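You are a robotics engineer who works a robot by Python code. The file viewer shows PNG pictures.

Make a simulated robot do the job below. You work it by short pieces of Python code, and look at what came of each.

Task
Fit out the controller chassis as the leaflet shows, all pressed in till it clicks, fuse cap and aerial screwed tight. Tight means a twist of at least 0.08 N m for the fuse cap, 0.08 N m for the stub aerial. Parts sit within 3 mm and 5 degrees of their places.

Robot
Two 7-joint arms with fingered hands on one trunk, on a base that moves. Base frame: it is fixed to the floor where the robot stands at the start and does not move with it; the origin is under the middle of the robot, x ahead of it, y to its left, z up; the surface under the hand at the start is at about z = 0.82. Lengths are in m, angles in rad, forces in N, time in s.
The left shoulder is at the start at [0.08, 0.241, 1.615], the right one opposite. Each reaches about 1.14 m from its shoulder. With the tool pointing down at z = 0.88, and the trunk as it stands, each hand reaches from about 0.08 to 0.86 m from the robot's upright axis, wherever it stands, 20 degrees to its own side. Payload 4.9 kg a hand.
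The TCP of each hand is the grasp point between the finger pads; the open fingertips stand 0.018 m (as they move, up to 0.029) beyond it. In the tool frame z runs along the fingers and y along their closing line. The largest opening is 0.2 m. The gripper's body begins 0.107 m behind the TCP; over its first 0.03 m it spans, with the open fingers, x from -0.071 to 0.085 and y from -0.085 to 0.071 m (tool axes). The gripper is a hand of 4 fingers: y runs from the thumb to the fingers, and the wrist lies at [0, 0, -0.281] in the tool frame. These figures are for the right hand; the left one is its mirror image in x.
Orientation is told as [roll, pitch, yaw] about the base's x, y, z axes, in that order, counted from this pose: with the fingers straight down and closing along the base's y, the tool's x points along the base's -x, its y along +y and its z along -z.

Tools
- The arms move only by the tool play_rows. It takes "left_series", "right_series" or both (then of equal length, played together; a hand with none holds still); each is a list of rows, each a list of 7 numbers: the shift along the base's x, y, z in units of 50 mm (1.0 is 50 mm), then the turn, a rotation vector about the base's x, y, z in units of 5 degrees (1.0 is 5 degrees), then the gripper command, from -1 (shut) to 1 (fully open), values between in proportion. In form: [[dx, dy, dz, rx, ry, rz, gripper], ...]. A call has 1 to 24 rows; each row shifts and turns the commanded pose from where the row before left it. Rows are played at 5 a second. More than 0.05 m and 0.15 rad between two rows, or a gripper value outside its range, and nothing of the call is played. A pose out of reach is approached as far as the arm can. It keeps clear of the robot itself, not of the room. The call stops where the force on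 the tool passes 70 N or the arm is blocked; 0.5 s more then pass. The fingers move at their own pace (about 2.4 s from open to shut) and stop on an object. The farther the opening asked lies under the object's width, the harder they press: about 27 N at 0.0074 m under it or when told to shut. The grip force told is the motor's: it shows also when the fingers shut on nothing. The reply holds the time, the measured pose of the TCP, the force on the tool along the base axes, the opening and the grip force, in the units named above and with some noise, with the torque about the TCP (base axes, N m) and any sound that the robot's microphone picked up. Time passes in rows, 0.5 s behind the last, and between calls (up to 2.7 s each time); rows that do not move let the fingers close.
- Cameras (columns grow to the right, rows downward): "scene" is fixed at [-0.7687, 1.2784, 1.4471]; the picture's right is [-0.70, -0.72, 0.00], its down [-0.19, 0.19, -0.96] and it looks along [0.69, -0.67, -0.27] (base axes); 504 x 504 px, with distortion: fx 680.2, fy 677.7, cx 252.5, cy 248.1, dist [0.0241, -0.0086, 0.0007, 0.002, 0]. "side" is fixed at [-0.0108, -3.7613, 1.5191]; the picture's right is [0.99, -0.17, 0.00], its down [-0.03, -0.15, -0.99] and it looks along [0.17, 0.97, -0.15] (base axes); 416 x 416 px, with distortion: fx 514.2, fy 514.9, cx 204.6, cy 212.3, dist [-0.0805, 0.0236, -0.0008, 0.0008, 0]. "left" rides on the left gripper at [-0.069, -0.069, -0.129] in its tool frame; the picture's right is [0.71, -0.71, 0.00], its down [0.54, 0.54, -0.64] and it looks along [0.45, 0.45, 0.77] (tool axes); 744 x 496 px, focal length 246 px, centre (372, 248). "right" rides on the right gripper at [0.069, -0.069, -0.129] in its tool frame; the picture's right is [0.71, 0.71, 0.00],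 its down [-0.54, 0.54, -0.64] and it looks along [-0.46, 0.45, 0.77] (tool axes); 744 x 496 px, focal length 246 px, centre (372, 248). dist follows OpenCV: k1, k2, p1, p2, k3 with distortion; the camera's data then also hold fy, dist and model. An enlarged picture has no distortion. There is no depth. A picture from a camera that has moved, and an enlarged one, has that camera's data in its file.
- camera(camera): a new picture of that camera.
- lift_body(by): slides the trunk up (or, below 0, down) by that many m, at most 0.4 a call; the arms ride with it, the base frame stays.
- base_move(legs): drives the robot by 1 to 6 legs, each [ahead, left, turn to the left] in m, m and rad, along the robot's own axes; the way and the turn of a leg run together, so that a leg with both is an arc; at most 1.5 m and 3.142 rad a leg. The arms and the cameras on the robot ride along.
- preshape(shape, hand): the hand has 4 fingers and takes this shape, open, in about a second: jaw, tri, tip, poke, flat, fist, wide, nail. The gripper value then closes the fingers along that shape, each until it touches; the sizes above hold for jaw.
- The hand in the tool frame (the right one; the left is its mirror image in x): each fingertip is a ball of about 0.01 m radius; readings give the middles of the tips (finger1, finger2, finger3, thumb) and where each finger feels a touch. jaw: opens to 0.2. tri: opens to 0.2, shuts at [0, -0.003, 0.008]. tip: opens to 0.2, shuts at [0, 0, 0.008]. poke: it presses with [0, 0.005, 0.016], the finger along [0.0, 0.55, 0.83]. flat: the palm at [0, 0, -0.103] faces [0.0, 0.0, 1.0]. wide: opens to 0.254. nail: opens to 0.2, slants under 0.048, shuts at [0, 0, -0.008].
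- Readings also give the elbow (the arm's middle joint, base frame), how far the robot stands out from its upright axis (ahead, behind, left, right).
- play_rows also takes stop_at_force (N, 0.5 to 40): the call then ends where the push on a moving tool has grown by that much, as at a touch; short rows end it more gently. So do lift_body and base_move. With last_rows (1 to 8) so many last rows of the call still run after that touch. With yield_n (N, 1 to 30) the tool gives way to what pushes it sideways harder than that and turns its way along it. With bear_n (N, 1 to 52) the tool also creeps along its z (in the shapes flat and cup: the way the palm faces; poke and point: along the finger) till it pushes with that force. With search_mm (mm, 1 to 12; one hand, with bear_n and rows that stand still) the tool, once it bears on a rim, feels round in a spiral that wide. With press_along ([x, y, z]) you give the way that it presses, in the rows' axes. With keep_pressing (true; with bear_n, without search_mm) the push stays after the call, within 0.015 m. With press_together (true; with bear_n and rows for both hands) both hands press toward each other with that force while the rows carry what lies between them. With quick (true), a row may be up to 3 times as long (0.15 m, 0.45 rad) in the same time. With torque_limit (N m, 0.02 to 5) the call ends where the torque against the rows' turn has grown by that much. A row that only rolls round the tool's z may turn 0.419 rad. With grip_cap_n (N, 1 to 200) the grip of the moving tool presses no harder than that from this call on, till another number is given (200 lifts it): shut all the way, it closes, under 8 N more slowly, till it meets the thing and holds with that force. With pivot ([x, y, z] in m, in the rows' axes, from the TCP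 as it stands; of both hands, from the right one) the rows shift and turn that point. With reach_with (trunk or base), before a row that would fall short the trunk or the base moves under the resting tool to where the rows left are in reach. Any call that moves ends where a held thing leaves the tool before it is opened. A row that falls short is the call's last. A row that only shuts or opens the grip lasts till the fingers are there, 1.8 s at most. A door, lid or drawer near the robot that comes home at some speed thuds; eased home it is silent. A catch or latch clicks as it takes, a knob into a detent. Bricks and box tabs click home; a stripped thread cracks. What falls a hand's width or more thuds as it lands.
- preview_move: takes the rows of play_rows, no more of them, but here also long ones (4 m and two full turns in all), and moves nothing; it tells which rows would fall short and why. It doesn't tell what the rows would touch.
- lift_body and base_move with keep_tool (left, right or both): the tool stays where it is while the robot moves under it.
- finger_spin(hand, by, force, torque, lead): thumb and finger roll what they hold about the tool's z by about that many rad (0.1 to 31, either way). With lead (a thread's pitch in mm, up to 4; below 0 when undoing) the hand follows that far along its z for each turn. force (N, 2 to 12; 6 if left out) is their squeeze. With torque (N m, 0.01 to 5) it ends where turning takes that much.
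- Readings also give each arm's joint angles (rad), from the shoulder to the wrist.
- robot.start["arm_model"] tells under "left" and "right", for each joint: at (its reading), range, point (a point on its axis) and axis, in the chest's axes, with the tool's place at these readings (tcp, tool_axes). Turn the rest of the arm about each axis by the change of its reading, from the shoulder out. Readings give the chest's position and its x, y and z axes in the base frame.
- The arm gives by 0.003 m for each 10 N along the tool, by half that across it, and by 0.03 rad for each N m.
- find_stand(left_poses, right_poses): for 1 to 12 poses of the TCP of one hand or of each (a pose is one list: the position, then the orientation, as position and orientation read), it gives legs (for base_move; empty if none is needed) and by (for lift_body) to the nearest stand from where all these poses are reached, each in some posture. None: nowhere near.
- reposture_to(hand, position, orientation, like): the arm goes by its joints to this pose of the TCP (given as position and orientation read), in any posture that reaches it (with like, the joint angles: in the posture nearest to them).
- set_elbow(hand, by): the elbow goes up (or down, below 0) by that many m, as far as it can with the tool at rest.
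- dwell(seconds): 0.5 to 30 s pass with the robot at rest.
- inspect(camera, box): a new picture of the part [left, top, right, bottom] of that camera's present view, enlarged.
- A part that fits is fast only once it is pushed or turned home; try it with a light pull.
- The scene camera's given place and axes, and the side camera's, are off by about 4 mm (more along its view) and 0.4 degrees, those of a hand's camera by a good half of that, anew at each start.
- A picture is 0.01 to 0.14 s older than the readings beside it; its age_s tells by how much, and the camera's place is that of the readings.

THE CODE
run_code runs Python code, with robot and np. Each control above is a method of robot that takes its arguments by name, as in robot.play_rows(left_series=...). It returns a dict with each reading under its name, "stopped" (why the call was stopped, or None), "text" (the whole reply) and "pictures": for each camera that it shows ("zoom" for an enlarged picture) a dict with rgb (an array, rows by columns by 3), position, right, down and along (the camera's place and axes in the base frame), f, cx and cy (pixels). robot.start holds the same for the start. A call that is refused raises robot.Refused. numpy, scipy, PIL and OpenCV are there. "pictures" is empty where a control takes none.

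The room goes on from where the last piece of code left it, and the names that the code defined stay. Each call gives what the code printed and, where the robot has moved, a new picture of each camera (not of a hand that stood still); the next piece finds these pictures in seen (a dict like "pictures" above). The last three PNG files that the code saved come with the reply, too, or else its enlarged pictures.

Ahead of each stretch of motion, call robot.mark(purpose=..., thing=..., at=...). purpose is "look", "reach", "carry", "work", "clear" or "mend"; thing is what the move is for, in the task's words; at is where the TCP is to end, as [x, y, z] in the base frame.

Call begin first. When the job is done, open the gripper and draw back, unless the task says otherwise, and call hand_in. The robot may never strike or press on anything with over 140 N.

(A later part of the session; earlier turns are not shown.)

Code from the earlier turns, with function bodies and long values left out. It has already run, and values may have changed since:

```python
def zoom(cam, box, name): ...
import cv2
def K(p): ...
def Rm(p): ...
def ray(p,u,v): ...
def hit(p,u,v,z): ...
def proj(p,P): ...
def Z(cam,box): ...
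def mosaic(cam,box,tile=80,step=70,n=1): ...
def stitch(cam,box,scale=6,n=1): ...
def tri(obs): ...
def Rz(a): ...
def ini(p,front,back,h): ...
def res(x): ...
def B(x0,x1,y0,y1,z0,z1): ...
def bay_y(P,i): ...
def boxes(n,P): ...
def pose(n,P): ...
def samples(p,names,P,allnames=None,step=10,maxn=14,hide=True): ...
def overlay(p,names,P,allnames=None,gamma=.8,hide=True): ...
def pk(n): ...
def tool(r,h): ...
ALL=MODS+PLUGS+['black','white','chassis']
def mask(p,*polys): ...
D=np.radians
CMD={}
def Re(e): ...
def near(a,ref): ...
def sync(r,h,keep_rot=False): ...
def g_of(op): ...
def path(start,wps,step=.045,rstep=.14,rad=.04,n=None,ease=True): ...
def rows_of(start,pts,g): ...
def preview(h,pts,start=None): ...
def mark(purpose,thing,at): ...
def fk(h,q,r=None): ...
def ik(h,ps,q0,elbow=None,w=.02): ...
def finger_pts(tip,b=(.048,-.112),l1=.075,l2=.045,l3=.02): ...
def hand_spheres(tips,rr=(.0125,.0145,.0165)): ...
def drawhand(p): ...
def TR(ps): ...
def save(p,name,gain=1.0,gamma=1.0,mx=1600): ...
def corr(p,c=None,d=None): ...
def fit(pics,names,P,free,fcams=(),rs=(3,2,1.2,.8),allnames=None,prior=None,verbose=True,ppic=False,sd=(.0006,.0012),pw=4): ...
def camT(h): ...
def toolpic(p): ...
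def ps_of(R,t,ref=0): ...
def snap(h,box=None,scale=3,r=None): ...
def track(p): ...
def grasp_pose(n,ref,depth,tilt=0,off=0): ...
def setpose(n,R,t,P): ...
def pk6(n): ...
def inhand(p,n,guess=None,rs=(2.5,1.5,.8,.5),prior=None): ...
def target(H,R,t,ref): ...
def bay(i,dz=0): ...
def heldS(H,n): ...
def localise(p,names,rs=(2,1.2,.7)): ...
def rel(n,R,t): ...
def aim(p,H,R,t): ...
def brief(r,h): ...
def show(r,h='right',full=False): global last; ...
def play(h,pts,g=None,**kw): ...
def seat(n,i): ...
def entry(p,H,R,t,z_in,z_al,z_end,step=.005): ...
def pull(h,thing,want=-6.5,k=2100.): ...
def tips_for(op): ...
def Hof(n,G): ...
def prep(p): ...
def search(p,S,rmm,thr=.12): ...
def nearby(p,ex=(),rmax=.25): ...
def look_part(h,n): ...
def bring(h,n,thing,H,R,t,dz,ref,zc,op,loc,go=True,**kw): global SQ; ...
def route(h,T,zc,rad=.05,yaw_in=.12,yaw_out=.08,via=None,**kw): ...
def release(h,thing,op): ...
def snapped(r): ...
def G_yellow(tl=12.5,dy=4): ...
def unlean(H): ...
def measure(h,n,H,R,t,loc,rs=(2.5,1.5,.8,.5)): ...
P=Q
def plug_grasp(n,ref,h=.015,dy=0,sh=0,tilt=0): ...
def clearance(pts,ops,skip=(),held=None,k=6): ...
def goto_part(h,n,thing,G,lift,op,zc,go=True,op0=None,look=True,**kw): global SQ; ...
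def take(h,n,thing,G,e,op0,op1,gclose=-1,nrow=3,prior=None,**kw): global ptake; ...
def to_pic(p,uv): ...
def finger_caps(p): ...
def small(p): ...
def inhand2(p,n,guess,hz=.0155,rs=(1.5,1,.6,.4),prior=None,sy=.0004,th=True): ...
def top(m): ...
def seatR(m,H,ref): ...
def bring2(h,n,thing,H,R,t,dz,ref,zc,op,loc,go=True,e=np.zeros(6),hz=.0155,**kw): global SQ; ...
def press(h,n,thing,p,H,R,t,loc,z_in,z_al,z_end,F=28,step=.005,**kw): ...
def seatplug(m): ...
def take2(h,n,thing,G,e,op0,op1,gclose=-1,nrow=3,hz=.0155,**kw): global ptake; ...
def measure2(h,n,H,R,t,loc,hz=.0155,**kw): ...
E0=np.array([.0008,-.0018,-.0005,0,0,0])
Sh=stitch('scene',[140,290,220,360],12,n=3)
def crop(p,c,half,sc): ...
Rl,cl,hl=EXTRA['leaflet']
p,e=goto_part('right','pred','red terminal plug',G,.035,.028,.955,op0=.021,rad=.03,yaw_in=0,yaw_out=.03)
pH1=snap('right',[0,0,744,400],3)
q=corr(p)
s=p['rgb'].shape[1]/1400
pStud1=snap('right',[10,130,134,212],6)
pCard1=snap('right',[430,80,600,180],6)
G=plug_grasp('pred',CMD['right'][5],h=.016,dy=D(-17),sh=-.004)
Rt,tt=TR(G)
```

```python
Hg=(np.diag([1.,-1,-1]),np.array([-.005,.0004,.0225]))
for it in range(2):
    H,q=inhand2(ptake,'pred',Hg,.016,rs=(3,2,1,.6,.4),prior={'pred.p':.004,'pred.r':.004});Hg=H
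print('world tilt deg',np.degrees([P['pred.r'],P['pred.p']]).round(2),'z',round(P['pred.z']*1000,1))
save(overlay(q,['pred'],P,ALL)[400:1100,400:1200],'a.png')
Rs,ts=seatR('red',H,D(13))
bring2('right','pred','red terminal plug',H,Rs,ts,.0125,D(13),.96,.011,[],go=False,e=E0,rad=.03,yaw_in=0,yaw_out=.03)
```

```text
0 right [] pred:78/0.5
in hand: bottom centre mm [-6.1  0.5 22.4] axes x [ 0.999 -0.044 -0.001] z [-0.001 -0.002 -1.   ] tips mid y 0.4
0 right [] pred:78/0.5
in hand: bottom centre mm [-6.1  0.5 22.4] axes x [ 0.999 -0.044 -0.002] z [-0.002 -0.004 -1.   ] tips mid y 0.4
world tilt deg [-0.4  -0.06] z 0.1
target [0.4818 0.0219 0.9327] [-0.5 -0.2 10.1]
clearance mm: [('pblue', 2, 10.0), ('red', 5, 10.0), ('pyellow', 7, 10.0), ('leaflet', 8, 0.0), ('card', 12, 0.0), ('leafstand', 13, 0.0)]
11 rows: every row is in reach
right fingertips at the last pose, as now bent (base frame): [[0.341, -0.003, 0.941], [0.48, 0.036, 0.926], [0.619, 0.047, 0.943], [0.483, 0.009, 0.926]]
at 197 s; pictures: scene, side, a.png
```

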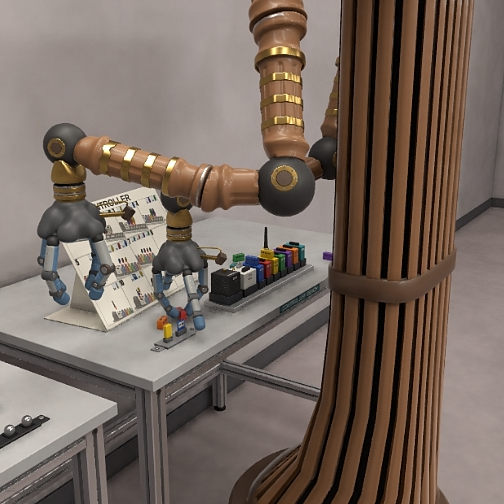

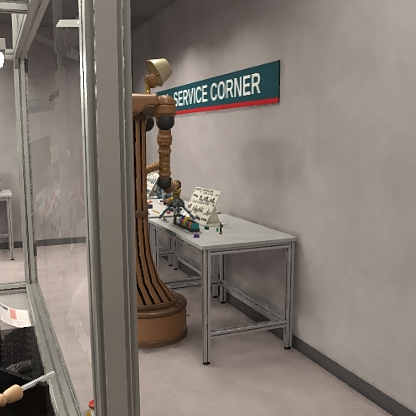

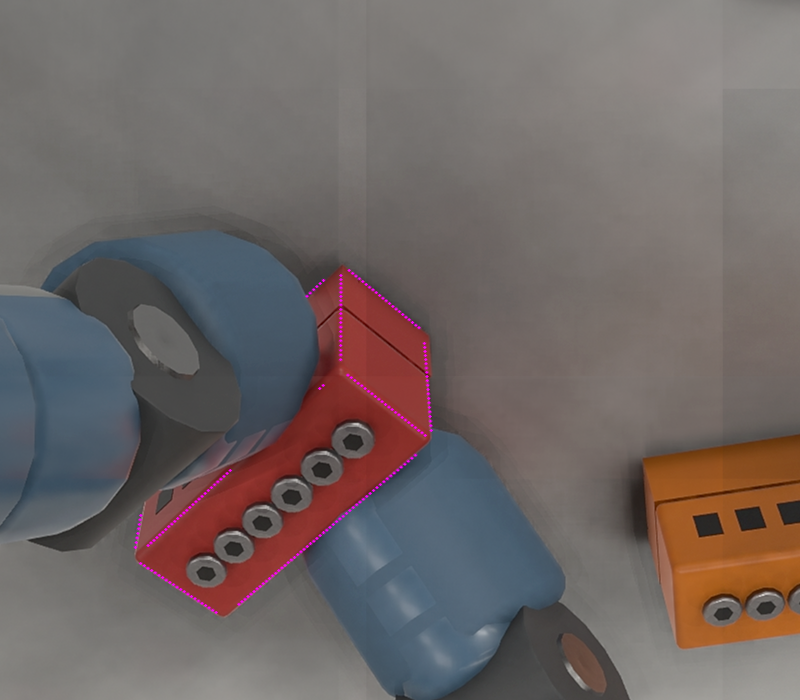

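```python
T0=target(H,Rs,ts,D(13));SQ='both'
for op in(.007,.011,.014,.018): clearance([T0],op,skip=['pred','table'],k=4)
SQ=False
for c,r_ in hand_spheres(tips_for(.007)):
    if abs(c[0])<.02 and c[1]>0: print(c.round(4),r_)
```

```text
clearance mm: [('red', -1, 0.0), ('pblue', 5, 0.0), ('pyellow', 6, 0.0), ('blue', 7, 0.0)]
clearance mm: [('red', 1, 0.0), ('pblue', 3, 0.0), ('pyellow', 4, 0.0), ('blue', 6, 0.0)]
clearance mm: [('pblue', 2, 0.0), ('red', 2, 0.0), ('pyellow', 2, 0.0), ('blue', 5, 0.0)]
clearance mm: [('pblue', 0, 0.0), ('pyellow', 1, 0.0), ('red', 3, 0.0), ('blue', 4, 0.0)]
[0.     0.0135 0.008 ] 0.0125
[0.     0.0135 0.0013] 0.0125
[ 0.      0.0135 -0.0053] 0.0125
[ 0.      0.0135 -0.012 ] 0.0125
[ 0.      0.0135 -0.012 ] 0.0145
[ 0.      0.0197 -0.0162] 0.0145
[ 0.      0.026  -0.0204] 0.0145
[ 0.      0.0322 -0.0245] 0.0145
[ 0.      0.0384 -0.0287] 0.0145
[ 0.      0.0446 -0.0329] 0.0145
[ 0.      0.0509 -0.0371] 0.0145
[ 0.      0.0509 -0.0371] 0.0165
[ 0.      0.0505 -0.0464] 0.0165
[ 0.      0.0502 -0.0558] 0.0165
[ 0.      0.0498 -0.0652] 0.0165
[ 0.      0.0494 -0.0745] 0.0165
[ 0.      0.0491 -0.0839] 0.0165
[ 0.      0.0487 -0.0933] 0.0165
[ 0.      0.0484 -0.1026] 0.0165
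[ 0.     0.048 -0.112] 0.0165
at 197 s; pictures: none, as the robot has not moved
```

```python
p,H=bring2('right','pred','red terminal plug',H,Rs,ts,.0125,D(13),.96,.009,['chassis','red','yellow','blue','pblue','pyellow'],e=E0,hz=.0145,rad=.03,yaw_in=0,yaw_out=.03)
```

```text
target [0.4818 0.0219 0.9327] [-0.5 -0.2 10.1]
clearance mm: [('pblue', 3, 10.0), ('red', 5, 10.0), ('pyellow', 8, 10.0), ('leaflet', 8, 0.0), ('card', 12, 0.0), ('leafstand', 13, 0.0)]
t 200.2 | pos [0.4801 0.0223 0.9331] ori [-0.34 -0.34 10.08] F [0.8, 0.3, -0.2] meanF None T [-0.01, 0.02, -0.01] open 0.0116 grip 27.2
    > right_touch: [-, [-0.0007, 0.0085, 0.0069], -, [0.0011, -0.007, 0.0064]]
    err mm [-0.9 -1.4 -0.1] j [-1.456, -0.489, 0.445, 2.149, 0.195, -1.7, -0.447] side [0.1155, -0.0005, 0.0059] [-0.1162, -0.0008, 0.006]
0 right [-1.1  0.7 -0.6  0.1  2.   0.6] chassis:345/0.3 red:40/0.6 yellow:51/3.0 blue:37/0.8 pblue:31/0.7 pyellow:44/1.2
tracking error by picture mm [-0.8 -1.9 -0.2] deg [ 0.08 -0.01  0.09]
0 right [-1.1  0.7 -0.6  0.1  2.   0.6] pred:83/1.4
in hand: bottom centre mm [-3.8  0.6 20.9] axes x [ 0.988 -0.152 -0.002] z [-0.003 -0.004 -1.   ] tips mid y 0.3
pred offset in seat frame mm [ 3.9 -0.5 14.3] deg [-0.13 -0.05  6.31]
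at 200 s; pictures: scene, right, side, a.png
```

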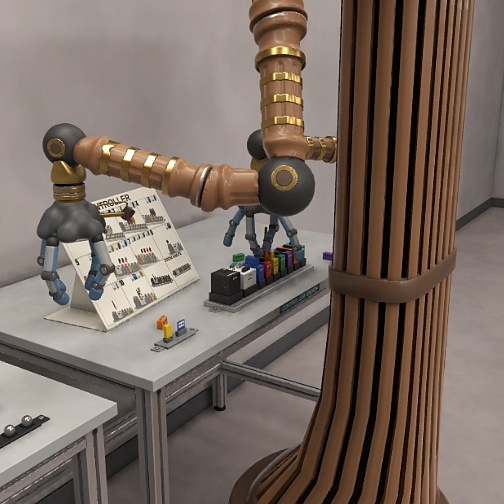

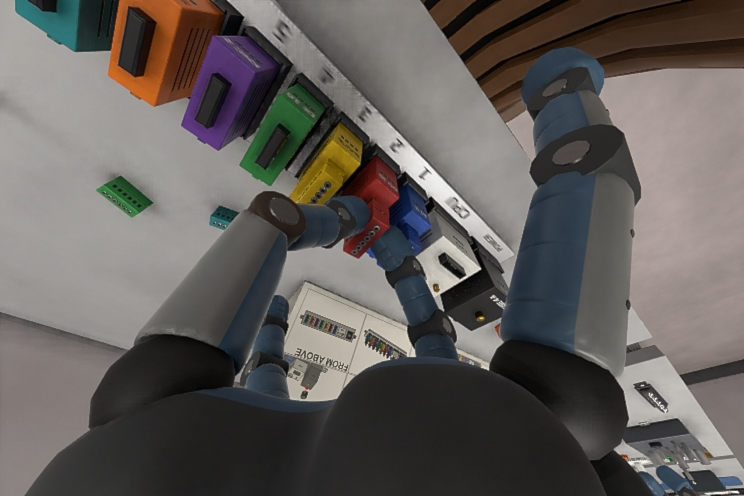

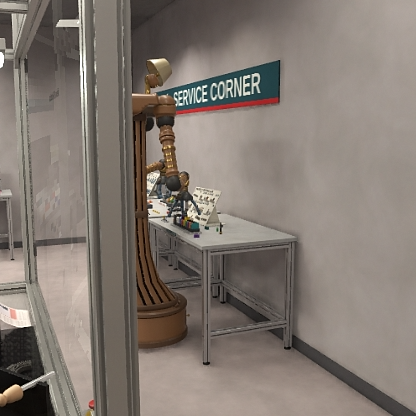

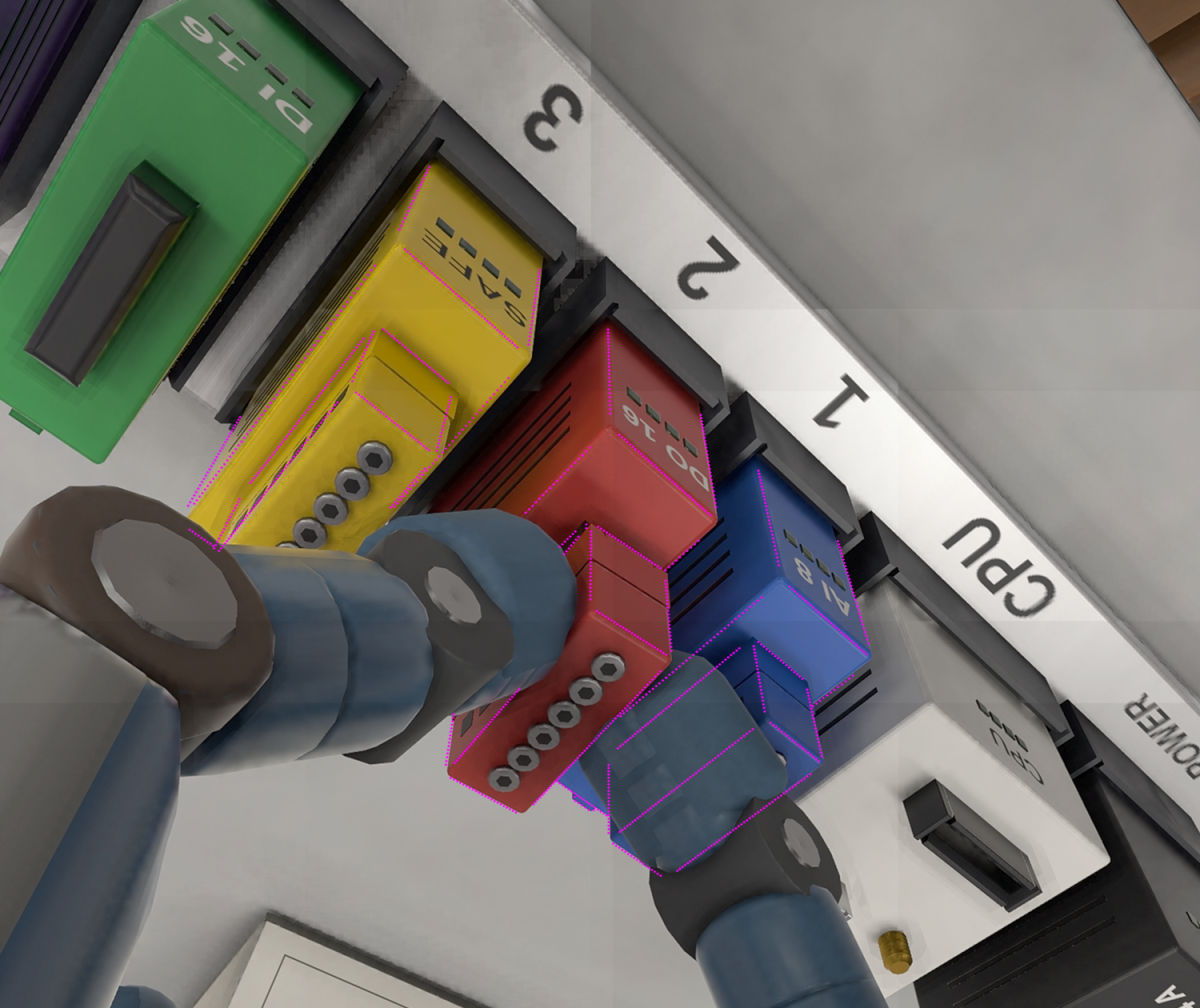

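```python
z=snap('right',[310,180,434,270],6);z['d']=p['d'];z['T']=p['T']
for g0 in [np.array([-.006,.0005,.0224]),np.array([-.004,.0005,.021])]:
    Hg=(Rz(D(-9))@np.diag([1.,-1,-1]),g0)
    for it in range(2):
        H,q=inhand2(z,'pred',Hg,.0145,rs=(2,1,.6,.4),prior={'pred.p':.01,'pred.r':.01});Hg=H
rel('pred',Rs,ts)
im=overlay(q,['pred','red'],P,ALL,gamma=.6);save(cv2.resize(im,None,fx=2,fy=2,interpolation=cv2.INTER_CUBIC),'a.png')
print(last['right_fingertips'],z['tips'])
```

```text
0 right [-1.1  0.7 -0.6  0.1  2.   0.6] pred:83/1.2
in hand: bottom centre mm [-3.6  0.6 20.8] axes x [ 0.988 -0.154 -0.011] z [-0.012 -0.006 -1.   ] tips mid y 0.3
0 right [-1.1  0.7 -0.6  0.1  2.   0.6] pred:85/1.3
in hand: bottom centre mm [-3.4  0.6 20.7] axes x [ 0.987 -0.157 -0.025] z [-0.027 -0.008 -1.   ] tips mid y 0.3
0 right [-1.1  0.7 -0.6  0.1  2.   0.6] pred:83/1.2
in hand: bottom centre mm [-3.6  0.6 20.8] axes x [ 0.988 -0.154 -0.011] z [-0.012 -0.006 -1.   ] tips mid y 0.3
0 right [-1.1  0.7 -0.6  0.1  2.   0.6] pred:85/1.3
in hand: bottom centre mm [-3.4  0.6 20.7] axes x [ 0.987 -0.157 -0.025] z [-0.027 -0.008 -1.   ] tips mid y 0.3
pred offset in seat frame mm [ 4.2 -0.5 14.5] deg [-0.49 -1.37  6.6 ]
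[[0.1155, -0.0005, 0.0059], [0.0006, 0.0137, 0.0067], [-0.1162, -0.0008, 0.006], [-0.0001, -0.0132, 0.0076]] [[0.1155, -0.0005, 0.0059], [0.0006, 0.0137, 0.0067], [-0.1162, -0.0008, 0.006], [-0.0001, -0.0132, 0.0076]]
at 200 s; pictures: a.png
```

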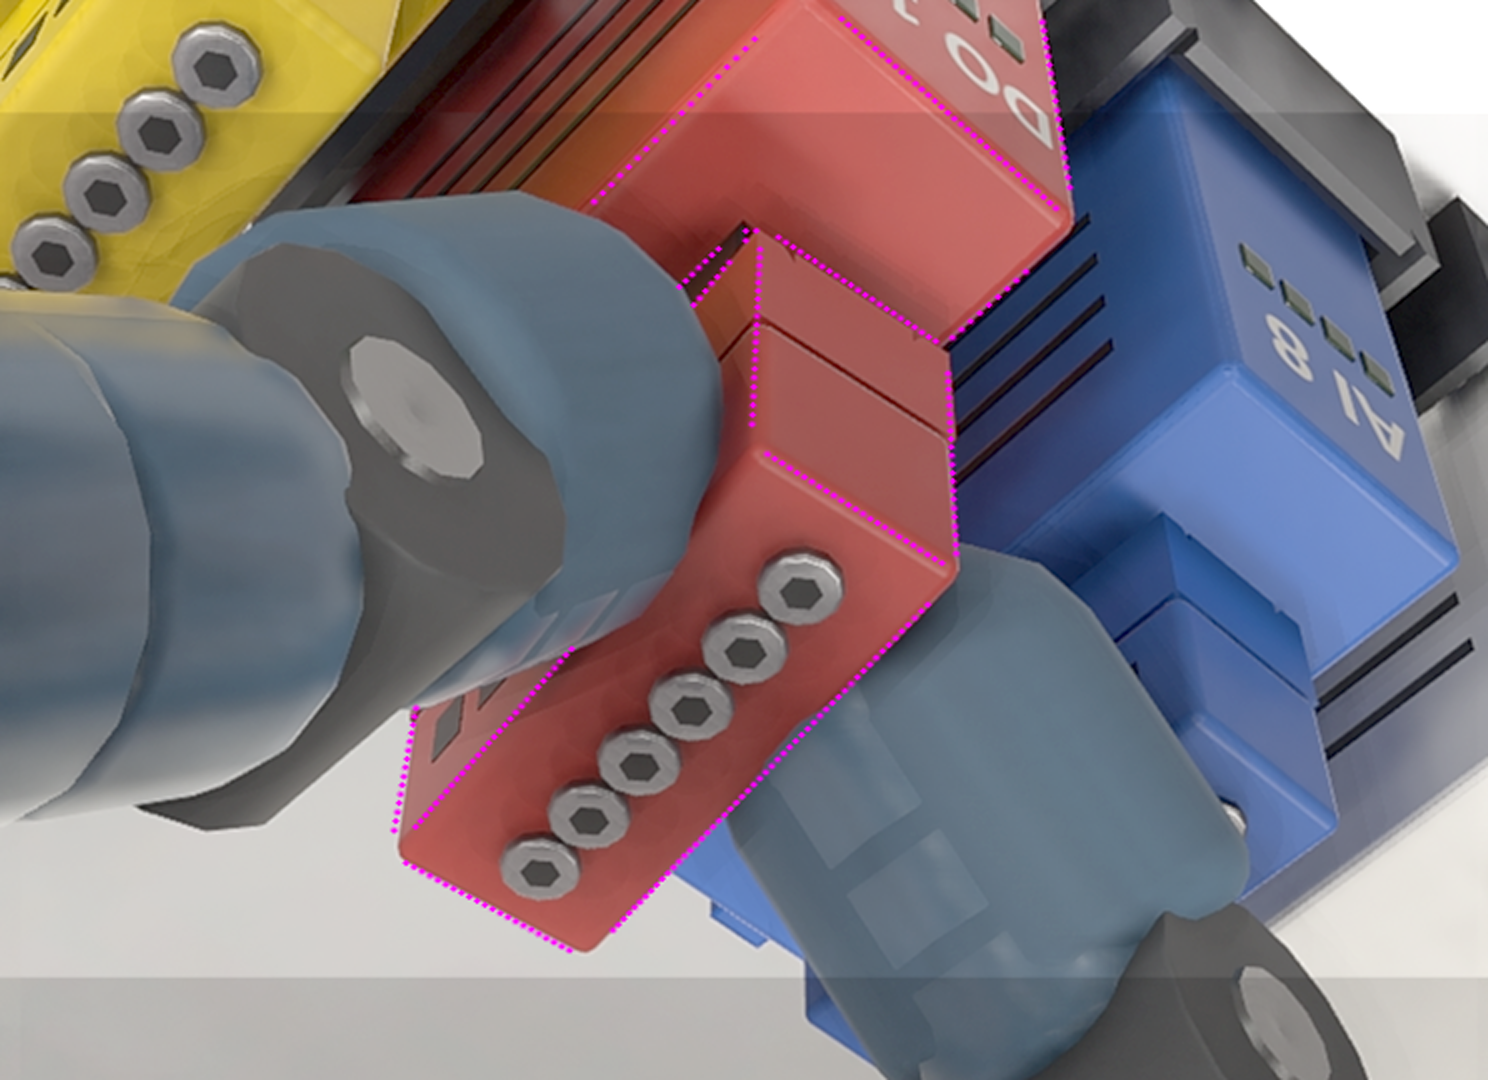

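```python
def inhand2(p,n,guess,hz=.0155,rs=(1.5,1,.6,.4),prior=None,sy=.0006,th=True,ax=1):
    q=small(p) if th else p;Rt,tt=toolpic(p)
    setpose(n,Rt@guess[0],tt+Rt@guess[1],P)
    tips=np.array(p['tips']);m=(tips[1]+tips[3])/2;m[0]=0;mw=tt+Rt@m
    def ex(Q):
        R,t=pose(n,Q);return [R[:,ax]@(mw-t)/sy*3]
    P.update(fit([q],[n],P,pk6(n),rs=rs,allnames=ALL,prior=prior,extra=ex))
    R,t=pose(n,P);H=(Rt.T@R,Rt.T@(t-tt))
    print('in hand: bottom centre mm',(H[1]*1000).round(1),'axes x',H[0][:,0].round(3),'z',H[0][:,2].round(3),'off mid-plane',round(R[:,ax]@(mw-t)*1000,1))
    return H,q
for sy in(.0004,.01):
    Hg=(Rz(D(-9))@np.diag([1.,-1,-1]),np.array([-.005,.0015,.0224]))
    for it in range(2):
        H,q=inhand2(z,'pred',Hg,.0145,rs=(2,1,.6,.4),prior={'pred.p':.004,'pred.r':.004},sy=sy);Hg=H
    rel('pred',Rs,ts)
im=overlay(q,['pred','red'],P,ALL,gamma=.6);save(cv2.resize(im,None,fx=2,fy=2,interpolation=cv2.INTER_CUBIC),'a.png')
Hg=(np.diag([1.,-1,-1]),np.array([-.006,.0004,.0225]))
P0=dict(P);inhand2(ptake,'pred',Hg,sy=.01,prior={'pred.p':.004,'pred.r':.004});P.update(P0)
```

```text
0 right [-1.1  0.7 -0.6  0.1  2.   0.6] pred:84/0.8
in hand: bottom centre mm [-4.2  1.  21.8] axes x [ 0.988 -0.152 -0.003] z [-0.003 -0.001 -1.   ] off mid-plane 0.1
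0 right [-1.1  0.7 -0.6  0.1  2.   0.6] pred:84/0.8
in hand: bottom centre mm [-4.2  1.  21.8] axes x [ 0.988 -0.153 -0.005] z [-0.005 -0.002 -1.   ] off mid-plane 0.1
pred offset in seat frame mm [ 3.5 -0.9 13.4] deg [ 0.02 -0.2   6.34]
0 right [-1.1  0.7 -0.6  0.1  2.   0.6] pred:84/0.6
in hand: bottom centre mm [-4.4  1.2 22. ] axes x [ 0.989 -0.15  -0.003] z [-0.003 -0.    -1.   ] off mid-plane 0.3
0 right [-1.1  0.7 -0.6  0.1  2.   0.6] pred:84/0.7
in hand: bottom centre mm [-4.3  1.2 22. ] axes x [ 0.989 -0.151 -0.005] z [-0.005 -0.001 -1.   ] off mid-plane 0.2
pred offset in seat frame mm [ 3.3 -1.1 13.2] deg [ 0.06 -0.17  6.23]
0 right [] pred:78/0.5
in hand: bottom centre mm [-6.1  0.4 22.3] axes x [ 0.999 -0.044 -0.001] z [-0.001 -0.002 -1.   ] off mid-plane -0.3
at 200 s; pictures: a.png
```

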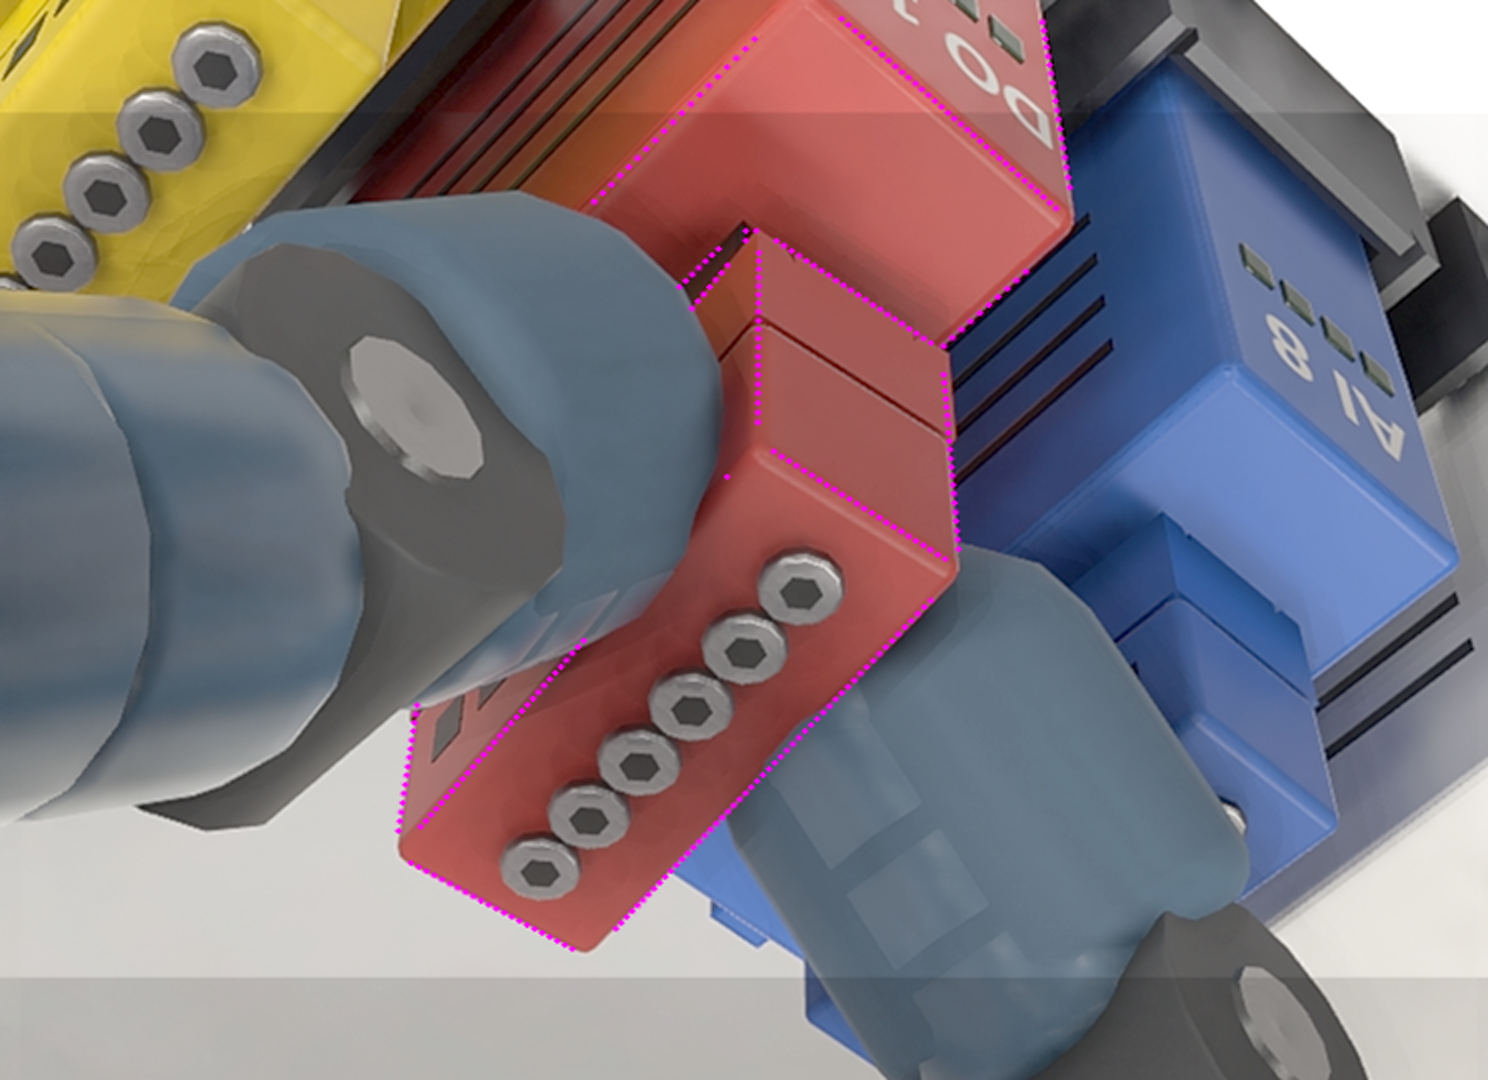

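```python
r=press('right','pred','red terminal plug',p,H,Rs,ts,[],.0115,.008,-.006,F=22,step=.004)
print(snapped(r),r['stopped'])
p2=snap('right',[250,90,500,300],6);p2['d']=p['d']
localise(p2,['chassis','red','yellow','blue','green'])
H2,q=inhand2(p2,'pred',H,prior={'pred.p':.02,'pred.r':.02},sy=.001);rel('pred',Rs,ts)
save(overlay(q,['pred','red'],P,ALL,gamma=.7),'a.png',mx=1200)
```

```text
t 202.0 | pos [0.4827 0.0229 0.9206] ori [ 0.17 -0.69  3.9 ] F [-1.0, -1.8, 16.6] meanF None T [0.35, 0.01, 0.01] open 0.0118 grip 27.1
    > right_touch: [-, [-0.0004, 0.0132, 0.0066], -, [0.0008, -0.0079, 0.0066]]
    > heard: snap
    err mm [-1.6 -0.8  6.6] j [-1.412, -0.483, 0.422, 2.117, 0.183, -1.66, -0.368] side [0.1155, -0.0005, 0.0059] [-0.1162, -0.0008, 0.006]
True None
0 right [-1.2 -0.3 -0.8  0.6 -0.  -0.8] chassis:294/0.6 red:41/1.8 yellow:43/2.3 blue:42/1.5 green:148/1.9
0 right [-1.2 -0.3 -0.8  0.6 -0.  -0.8] pred:83/1.0
in hand: bottom centre mm [-4.3  0.7 21.1] axes x [ 0.988 -0.155 -0.018] z [-0.024 -0.037 -0.999] off mid-plane 0.2
pred offset in seat frame mm [0.  0.7 1. ] deg [-2.61 -0.41  0.21]
at 202 s; pictures: scene, right, side, a.png
```

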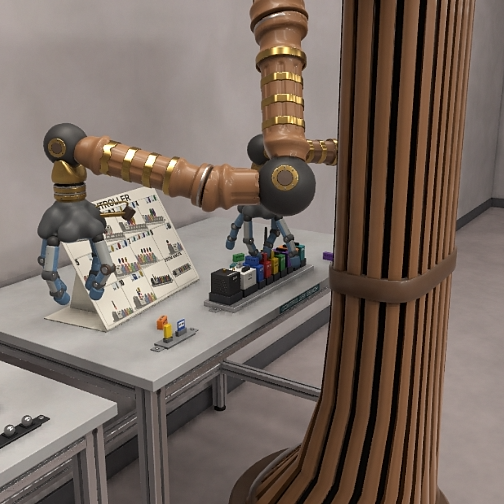

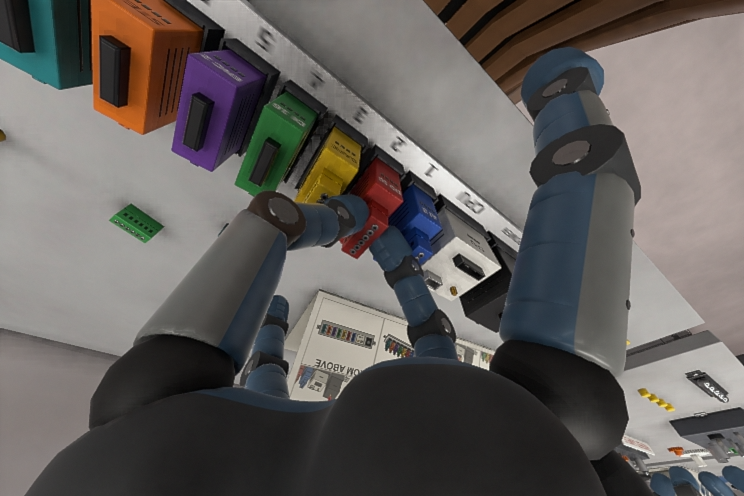

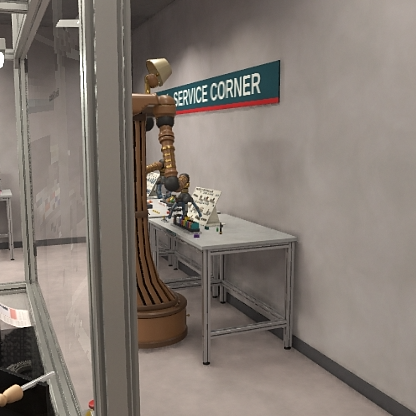

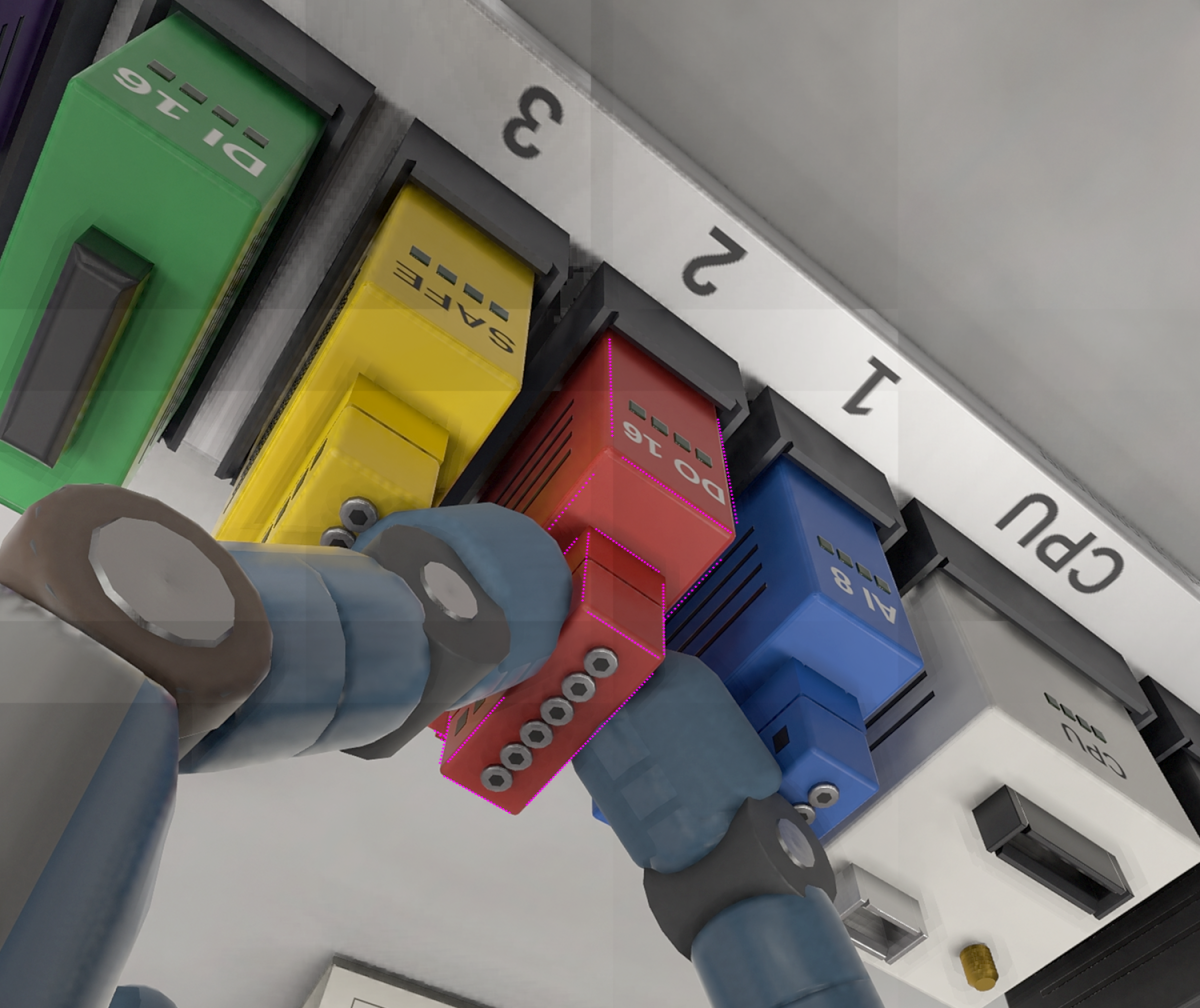

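```python
pUS1=p2
r=pull('right','red terminal plug',-4,k=2400)
p2=snap('right',[250,90,500,300],6);p2['d']=p['d']
localise(p2,['chassis','red','yellow','blue','green'])
H2,q=inhand2(p2,'pred',H,prior={'pred.p':.02,'pred.r':.02},sy=.001);rel('pred',Rs,ts)
save(overlay(q,['pred','red'],P,ALL,gamma=.7),'a.png',mx=1200)
Sx=stitch('scene',[225,225,305,295],12,n=2);save(Sx,'b.png',gamma=.8)
```

```text
t 202.9 | pos [0.4825 0.0207 0.9204] ori [-0.46 -0.52  3.9 ] F [-1.5, 0.5, -4.5] meanF [-1.87, 0.13, -3.95] T [0.02, 0.0, 0.03] open 0.0117 grip 27.1
    > right_touch: [-, [-0.0004, 0.008, 0.0071], -, [0.0007, -0.0089, 0.0072]]
    err mm [-1.8 -3.  -2.2] j [-1.414, -0.478, 0.422, 2.117, 0.178, -1.676, -0.37] side [0.1155, -0.0005, 0.0059] [-0.1162, -0.0008, 0.006]
0 right [-0.4  1.1 -0.9 -0.2  1.4 -1.9] chassis:289/0.6 red:39/2.4 yellow:43/2.4 blue:42/1.2 green:143/2.0
0 right [-0.4  1.1 -0.9 -0.2  1.4 -1.9] pred:81/1.1
in hand: bottom centre mm [-4.1  0.9 21.8] axes x [ 0.988 -0.151 -0.024] z [-0.03  -0.04  -0.999] off mid-plane 0.2
pred offset in seat frame mm [0.1 1.1 1.2] deg [-2.24 -0.91  0.09]
at 203 s; pictures: scene, side, a.png, b.png
```

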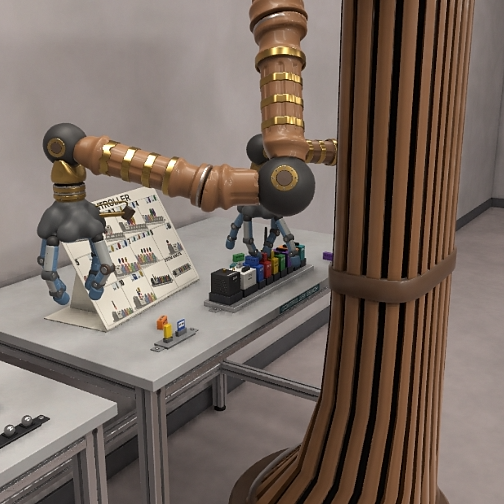

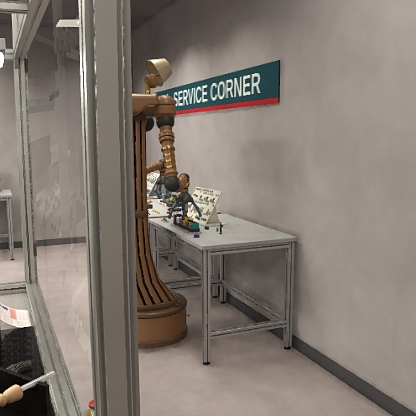

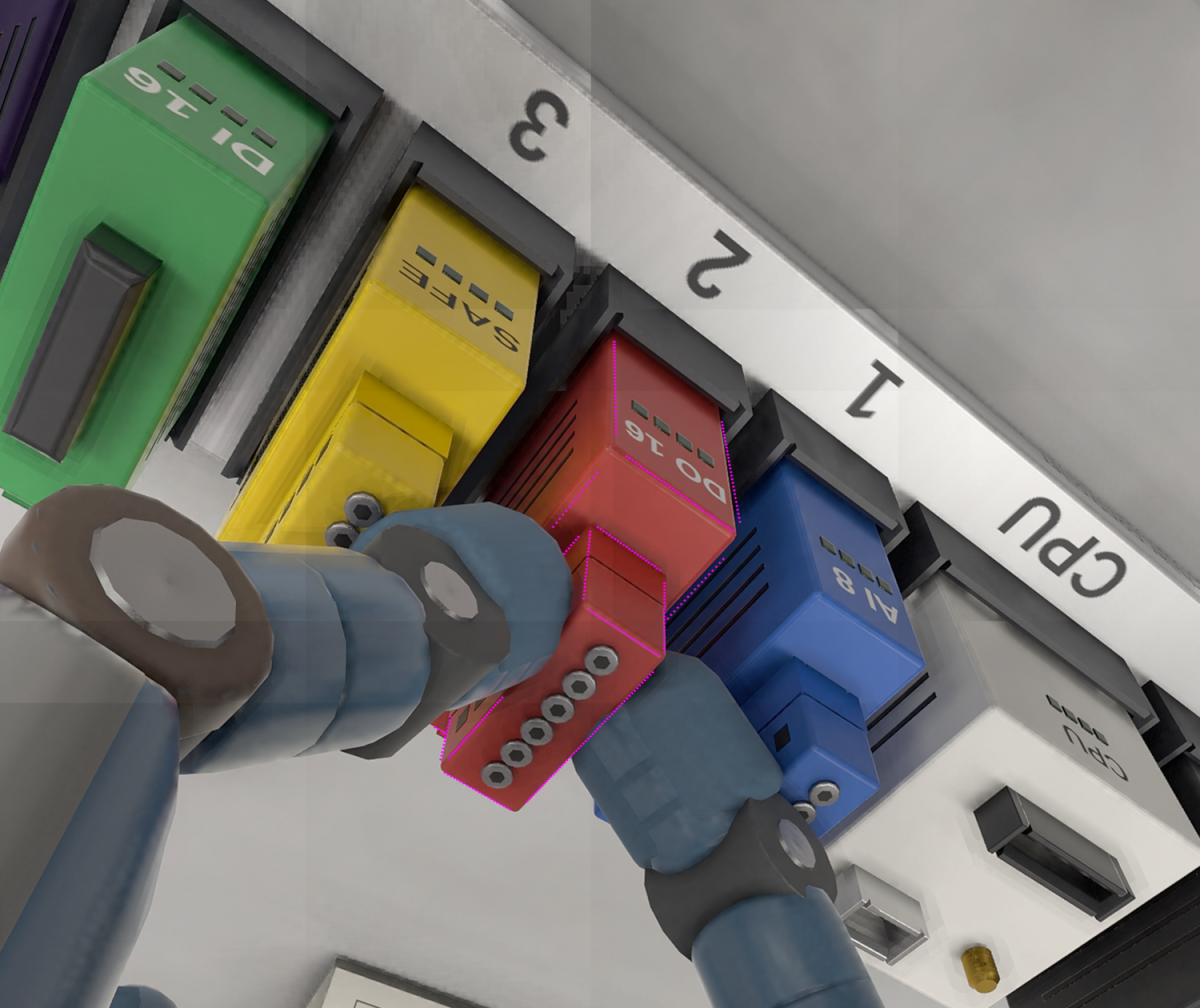

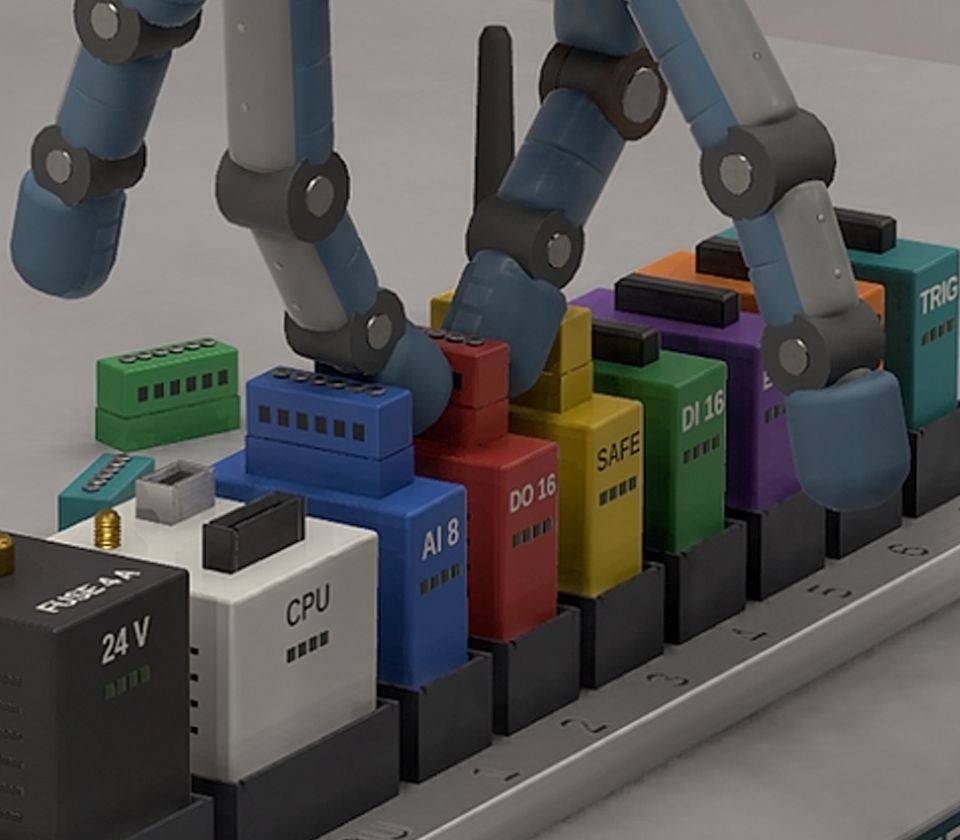

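```python
seatplug('red');pUS2=p2
Sx['cam']='scene';Sx['R0']=Sh['R0'];a=corr(Sx);b=corr(p2);Rt,tt=toolpic(p2);s=1500/1200
for k,o in {'thumb DIP':[(a,558,245),(b,450*s,590*s)],'thumb PIP':[(a,643,93),(b,163*s,581*s)],'f2 DIP':[(a,379,329),(b,795*s,843*s)]}.items():
    X,er=tri(o);print(k,(Rt.T@(X-tt)).round(4),er)
def hitx(p,u,v,x):
    d=Rt.T@ray(p,u,v);o=Rt.T@(np.array(p['position'])-tt);return o+d*(x-o[0])/d[0]
print('f2 PIP',hitx(a,317,189,.0115).round(4))
def hity(p,u,v,y):
    d=Rt.T@ray(p,u,v);o=Rt.T@(np.array(p['position'])-tt);return o+d*(y-o[1])/d[1]
print('f1 DIP',hity(a,793,357,.0115).round(4),'PIP',hity(a,736,174,.0115).round(4))
print('f3 DIP',hity(a,58,163,.0115).round(4),'PIP',hity(a,101,16,.0115).round(4))
print(last['right_fingertips'])
for c,r_ in hand_spheres([[.115,0,.006]]): print(c.round(4),r_)
```

```text
thumb DIP [ 0.0102 -0.0287 -0.0177] [0.0006 0.0006]
thumb PIP [ 0.0114 -0.0562 -0.0484] [0.0002 0.0002]
f2 DIP [ 0.0104  0.0335 -0.0123] [0.0003 0.0003]
f2 PIP [ 0.0115  0.0558 -0.0501]
f1 DIP [ 0.11    0.0115 -0.0219] PIP [ 0.0934  0.0115 -0.0599]
f3 DIP [-0.1093  0.0115 -0.0231] PIP [-0.0951  0.0115 -0.0611]
[[0.1155, -0.0005, 0.0059], [0.0005, 0.0134, 0.0063], [-0.1162, -0.0008, 0.006], [-0.0002, -0.0147, 0.0075]]
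[0.115 0.    0.006] 0.0125
[ 0.115   0.     -0.0007] 0.0125
[ 0.115   0.     -0.0073] 0.0125
[ 0.115  0.    -0.014] 0.0125
[ 0.115  0.    -0.014] 0.0145
[ 0.112   0.     -0.0209] 0.0145
[ 0.109   0.     -0.0278] 0.0145
[ 0.106   0.     -0.0346] 0.0145
[ 0.103   0.     -0.0415] 0.0145
[ 0.1     0.     -0.0484] 0.0145
[ 0.0971  0.     -0.0553] 0.0145
[ 0.0971  0.     -0.0553] 0.0165
[ 0.0909  0.     -0.0624] 0.0165
[ 0.0848  0.     -0.0695] 0.0165
[ 0.0787  0.     -0.0765] 0.0165
[ 0.0725  0.     -0.0836] 0.0165
[ 0.0664  0.     -0.0907] 0.0165
[ 0.0603  0.     -0.0978] 0.0165
[ 0.0541  0.     -0.1049] 0.0165
[ 0.048  0.    -0.112] 0.0165
at 203 s; pictures: none, as the robot has not moved
```

```python
def finger_chain(r,z,lean):
    T=np.array([r,z]);Dp=T+.0285*np.array([np.sin(lean),-np.cos(lean)]);B=np.array([.053,-.116]);L1_,L2_=.068,.042
    v=Dp-B;d=np.linalg.norm(v)
    if d>=L1_+L2_-1e-4: Pp=B+v*L1_/(L1_+L2_)
    else:
        a=(L1_**2-L2_**2+d*d)/(2*d);hh=np.sqrt(L1_**2-a*a);u=v/d;Pp=B+a*u+hh*np.array([u[1],-u[0]])
    return T,Dp,Pp,B
def hand_spheres(tips,rr=None):
    S=[]
    for t in tips:
        r=np.hypot(t[0],t[1]);u=np.array([t[0],t[1]])/r
        l0=np.interp(r,[.01,.1155,.146],[36,-12,-42])
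        for ln in ([l0-5,l0+12] if (r<.035 and SQ) else [l0]):
            T,Dp,Pp,B=finger_chain(r,t[2],D(ln))
            for A_,B_,r0,r1,n in((T,Dp,.0105,.0115,5),(Dp,Pp,.012,.014,7),(Pp,B,.015,.016,9)):
                for s in np.linspace(0,1,n):
                    c=A_+(B_-A_)*s;S.append((np.array([*(u*c[0]),c[1]]),r0+(r1-r0)*s))
    return S
print(np.round(finger_chain(.014,.007,D(35)),4),np.round(finger_chain(.1155,.006,D(-12)),4))
cur=ps_of(*toolpic(p2),0)
SQ='both';clearance([cur],.007,k=4,skip=['pred'])
SQ=False;clearance([cur+[0,0,.001,0,0,0]],.018,k=4)
G=plug_grasp('pgreen',D(-99),h=.0165,dy=D(-6))
goto_part('right','pgreen','green terminal plug',G,.068,.028,.965,go=False,rad=.03,yaw_in=0,yaw_out=.03)
clearance([G+[0,0,.068,0,0,0],G],.028)
SQ='both';clearance([G],.011,skip=['pgreen'])
```

```text
[[ 0.014   0.007 ]
 [ 0.0303 -0.0163]
 [ 0.0578 -0.0482]
 [ 0.053  -0.116 ]] [[ 0.1155  0.006 ]
 [ 0.1096 -0.0219]
 [ 0.0906 -0.0594]
 [ 0.053  -0.116 ]]
clearance mm: [('pyellow', -3, 0.0), ('pblue', -3, 0.0), ('red', 1, 0.0), ('yellow', 9, 0.0)]
clearance mm: [('pyellow', -3, 0.0), ('pblue', -2, 0.0), ('pred', 0, 0.0), ('red', 6, 0.0)]
clearance mm: [('pblue', 9, 0.0), ('pyellow', 10, 0.0), ('pred', 14, 0.0), ('blue', 23, 0.0), ('yellow', 25, 0.0), ('red', 27, 0.0)]
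16 rows: every row is in reach
right fingertips at the last pose, as now bent (base frame): [[0.736, 0.008, 0.908], [0.72, -0.107, 0.907], [0.678, -0.216, 0.908], [0.693, -0.101, 0.907]]
clearance mm: [('table', 6, 1.0), ('pgreen', 6, 1.0), ('aerial', 11, 1.0), ('cap', 16, 1.0), ('aerialbase', 28, 1.0), ('pteal', 49, 1.0)]
clearance mm: [('table', 6, 0.0), ('aerial', 11, 0.0), ('aerialbase', 11, 0.0), ('cap', 16, 0.0), ('pteal', 49, 0.0), ('leaflet', 80, 0.0)]
at 203 s; pictures: scene, side
```

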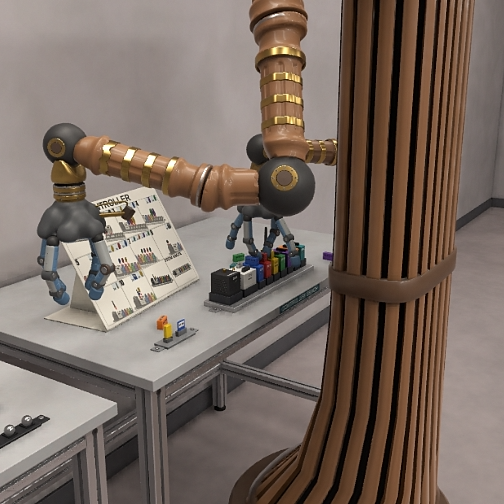

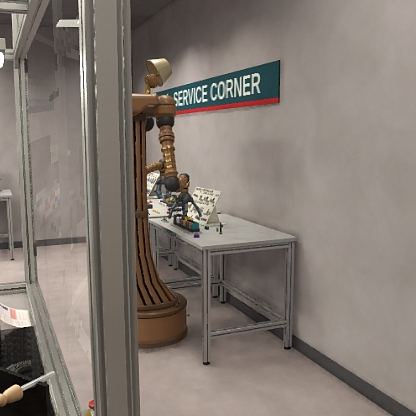

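```python
def release2(h,thing,op,d=(0,0,0)):
    mark('clear',thing,CMD[h][:3]+[0,0,.05])
    c=CMD[h]+np.r_[d,0,0,0]
    r=play(h,[c,c],g=g_of(op))
    if r[h+'_finger_force']>1: r=play(h,[c])
    return r
r=release2('right','red terminal plug',.0165,(-.0006,-.001,0))
print(r['right_fingertips'],r['right_touch'])
if r['right_finger_force']<3:
    p,e=goto_part('right','pgreen','green terminal plug',G,.068,.028,.965,op0=.0165,rad=.03,yaw_in=0,yaw_out=.03)
```

```text
t 203.7 | pos [0.4826 0.0205 0.921 ] ori [-0.46 -0.57  3.95] F [-0.5, 1.2, -0.5] meanF None T [-0.01, -0.01, -0.02] open 0.016 grip 0.0
    > right_touch: [-, [-0.0007, 0.0204, 0.0051], -, [0.0002, -0.0218, 0.0055]]
    err mm [-1.1 -2.2 -1.6] j [-1.412, -0.48, 0.422, 2.122, 0.178, -1.679, -0.37] side [0.1155, -0.0005, 0.0059] [-0.1162, -0.0008, 0.006]
[[0.1155, -0.0005, 0.0059], [0.0014, 0.0159, 0.0067], [-0.1162, -0.0008, 0.006], [-0.0005, -0.0158, 0.0072]] [None, [-0.0007, 0.0204, 0.0051], None, [0.0002, -0.0218, 0.0055]]
clearance mm: [('pblue', 9, 0.0), ('pyellow', 10, 0.0), ('pred', 14, 0.0), ('blue', 23, 0.0), ('yellow', 24, 0.0), ('red', 28, 0.0)]
clearance mm: [('pred', 11, 0.0), ('pblue', 12, 0.0), ('pyellow', 13, 0.0)]
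t 207.4 | pos [ 0.7068 -0.104   0.9134] ori [   0.06   -0.29 -104.51] F [-0.2, 0.7, -0.6] meanF None T [0.02, -0.01, -0.01] open 0.0267 grip 0.0
    err mm [-0.6 -1.7 -0.8] j [-0.841, -0.183, 0.695, 1.873, 0.113, -1.73, 0.642] side [0.1462, -0.0003, -0.0131] [-0.1456, 0.0006, -0.0132]
0 right [-0.3  0.7  0.6  0.7  1.4  0.1] purple:82/0.8 orange:167/1.4 teal:210/0.7 pgreen:50/0.7 pteal:40/1.6 chassis:120/1.3
tracking error by picture mm [-0.1 -2.7 -1.2] deg [ 0.16 -0.18  0.16]
0 right [-0.3  0.7  0.6  0.7  1.4  0.1] pgreen:50/0.1
part moved by [ 0.2213  0.1323 -0.3181]
at 207 s; pictures: scene, right, side, a.png
```

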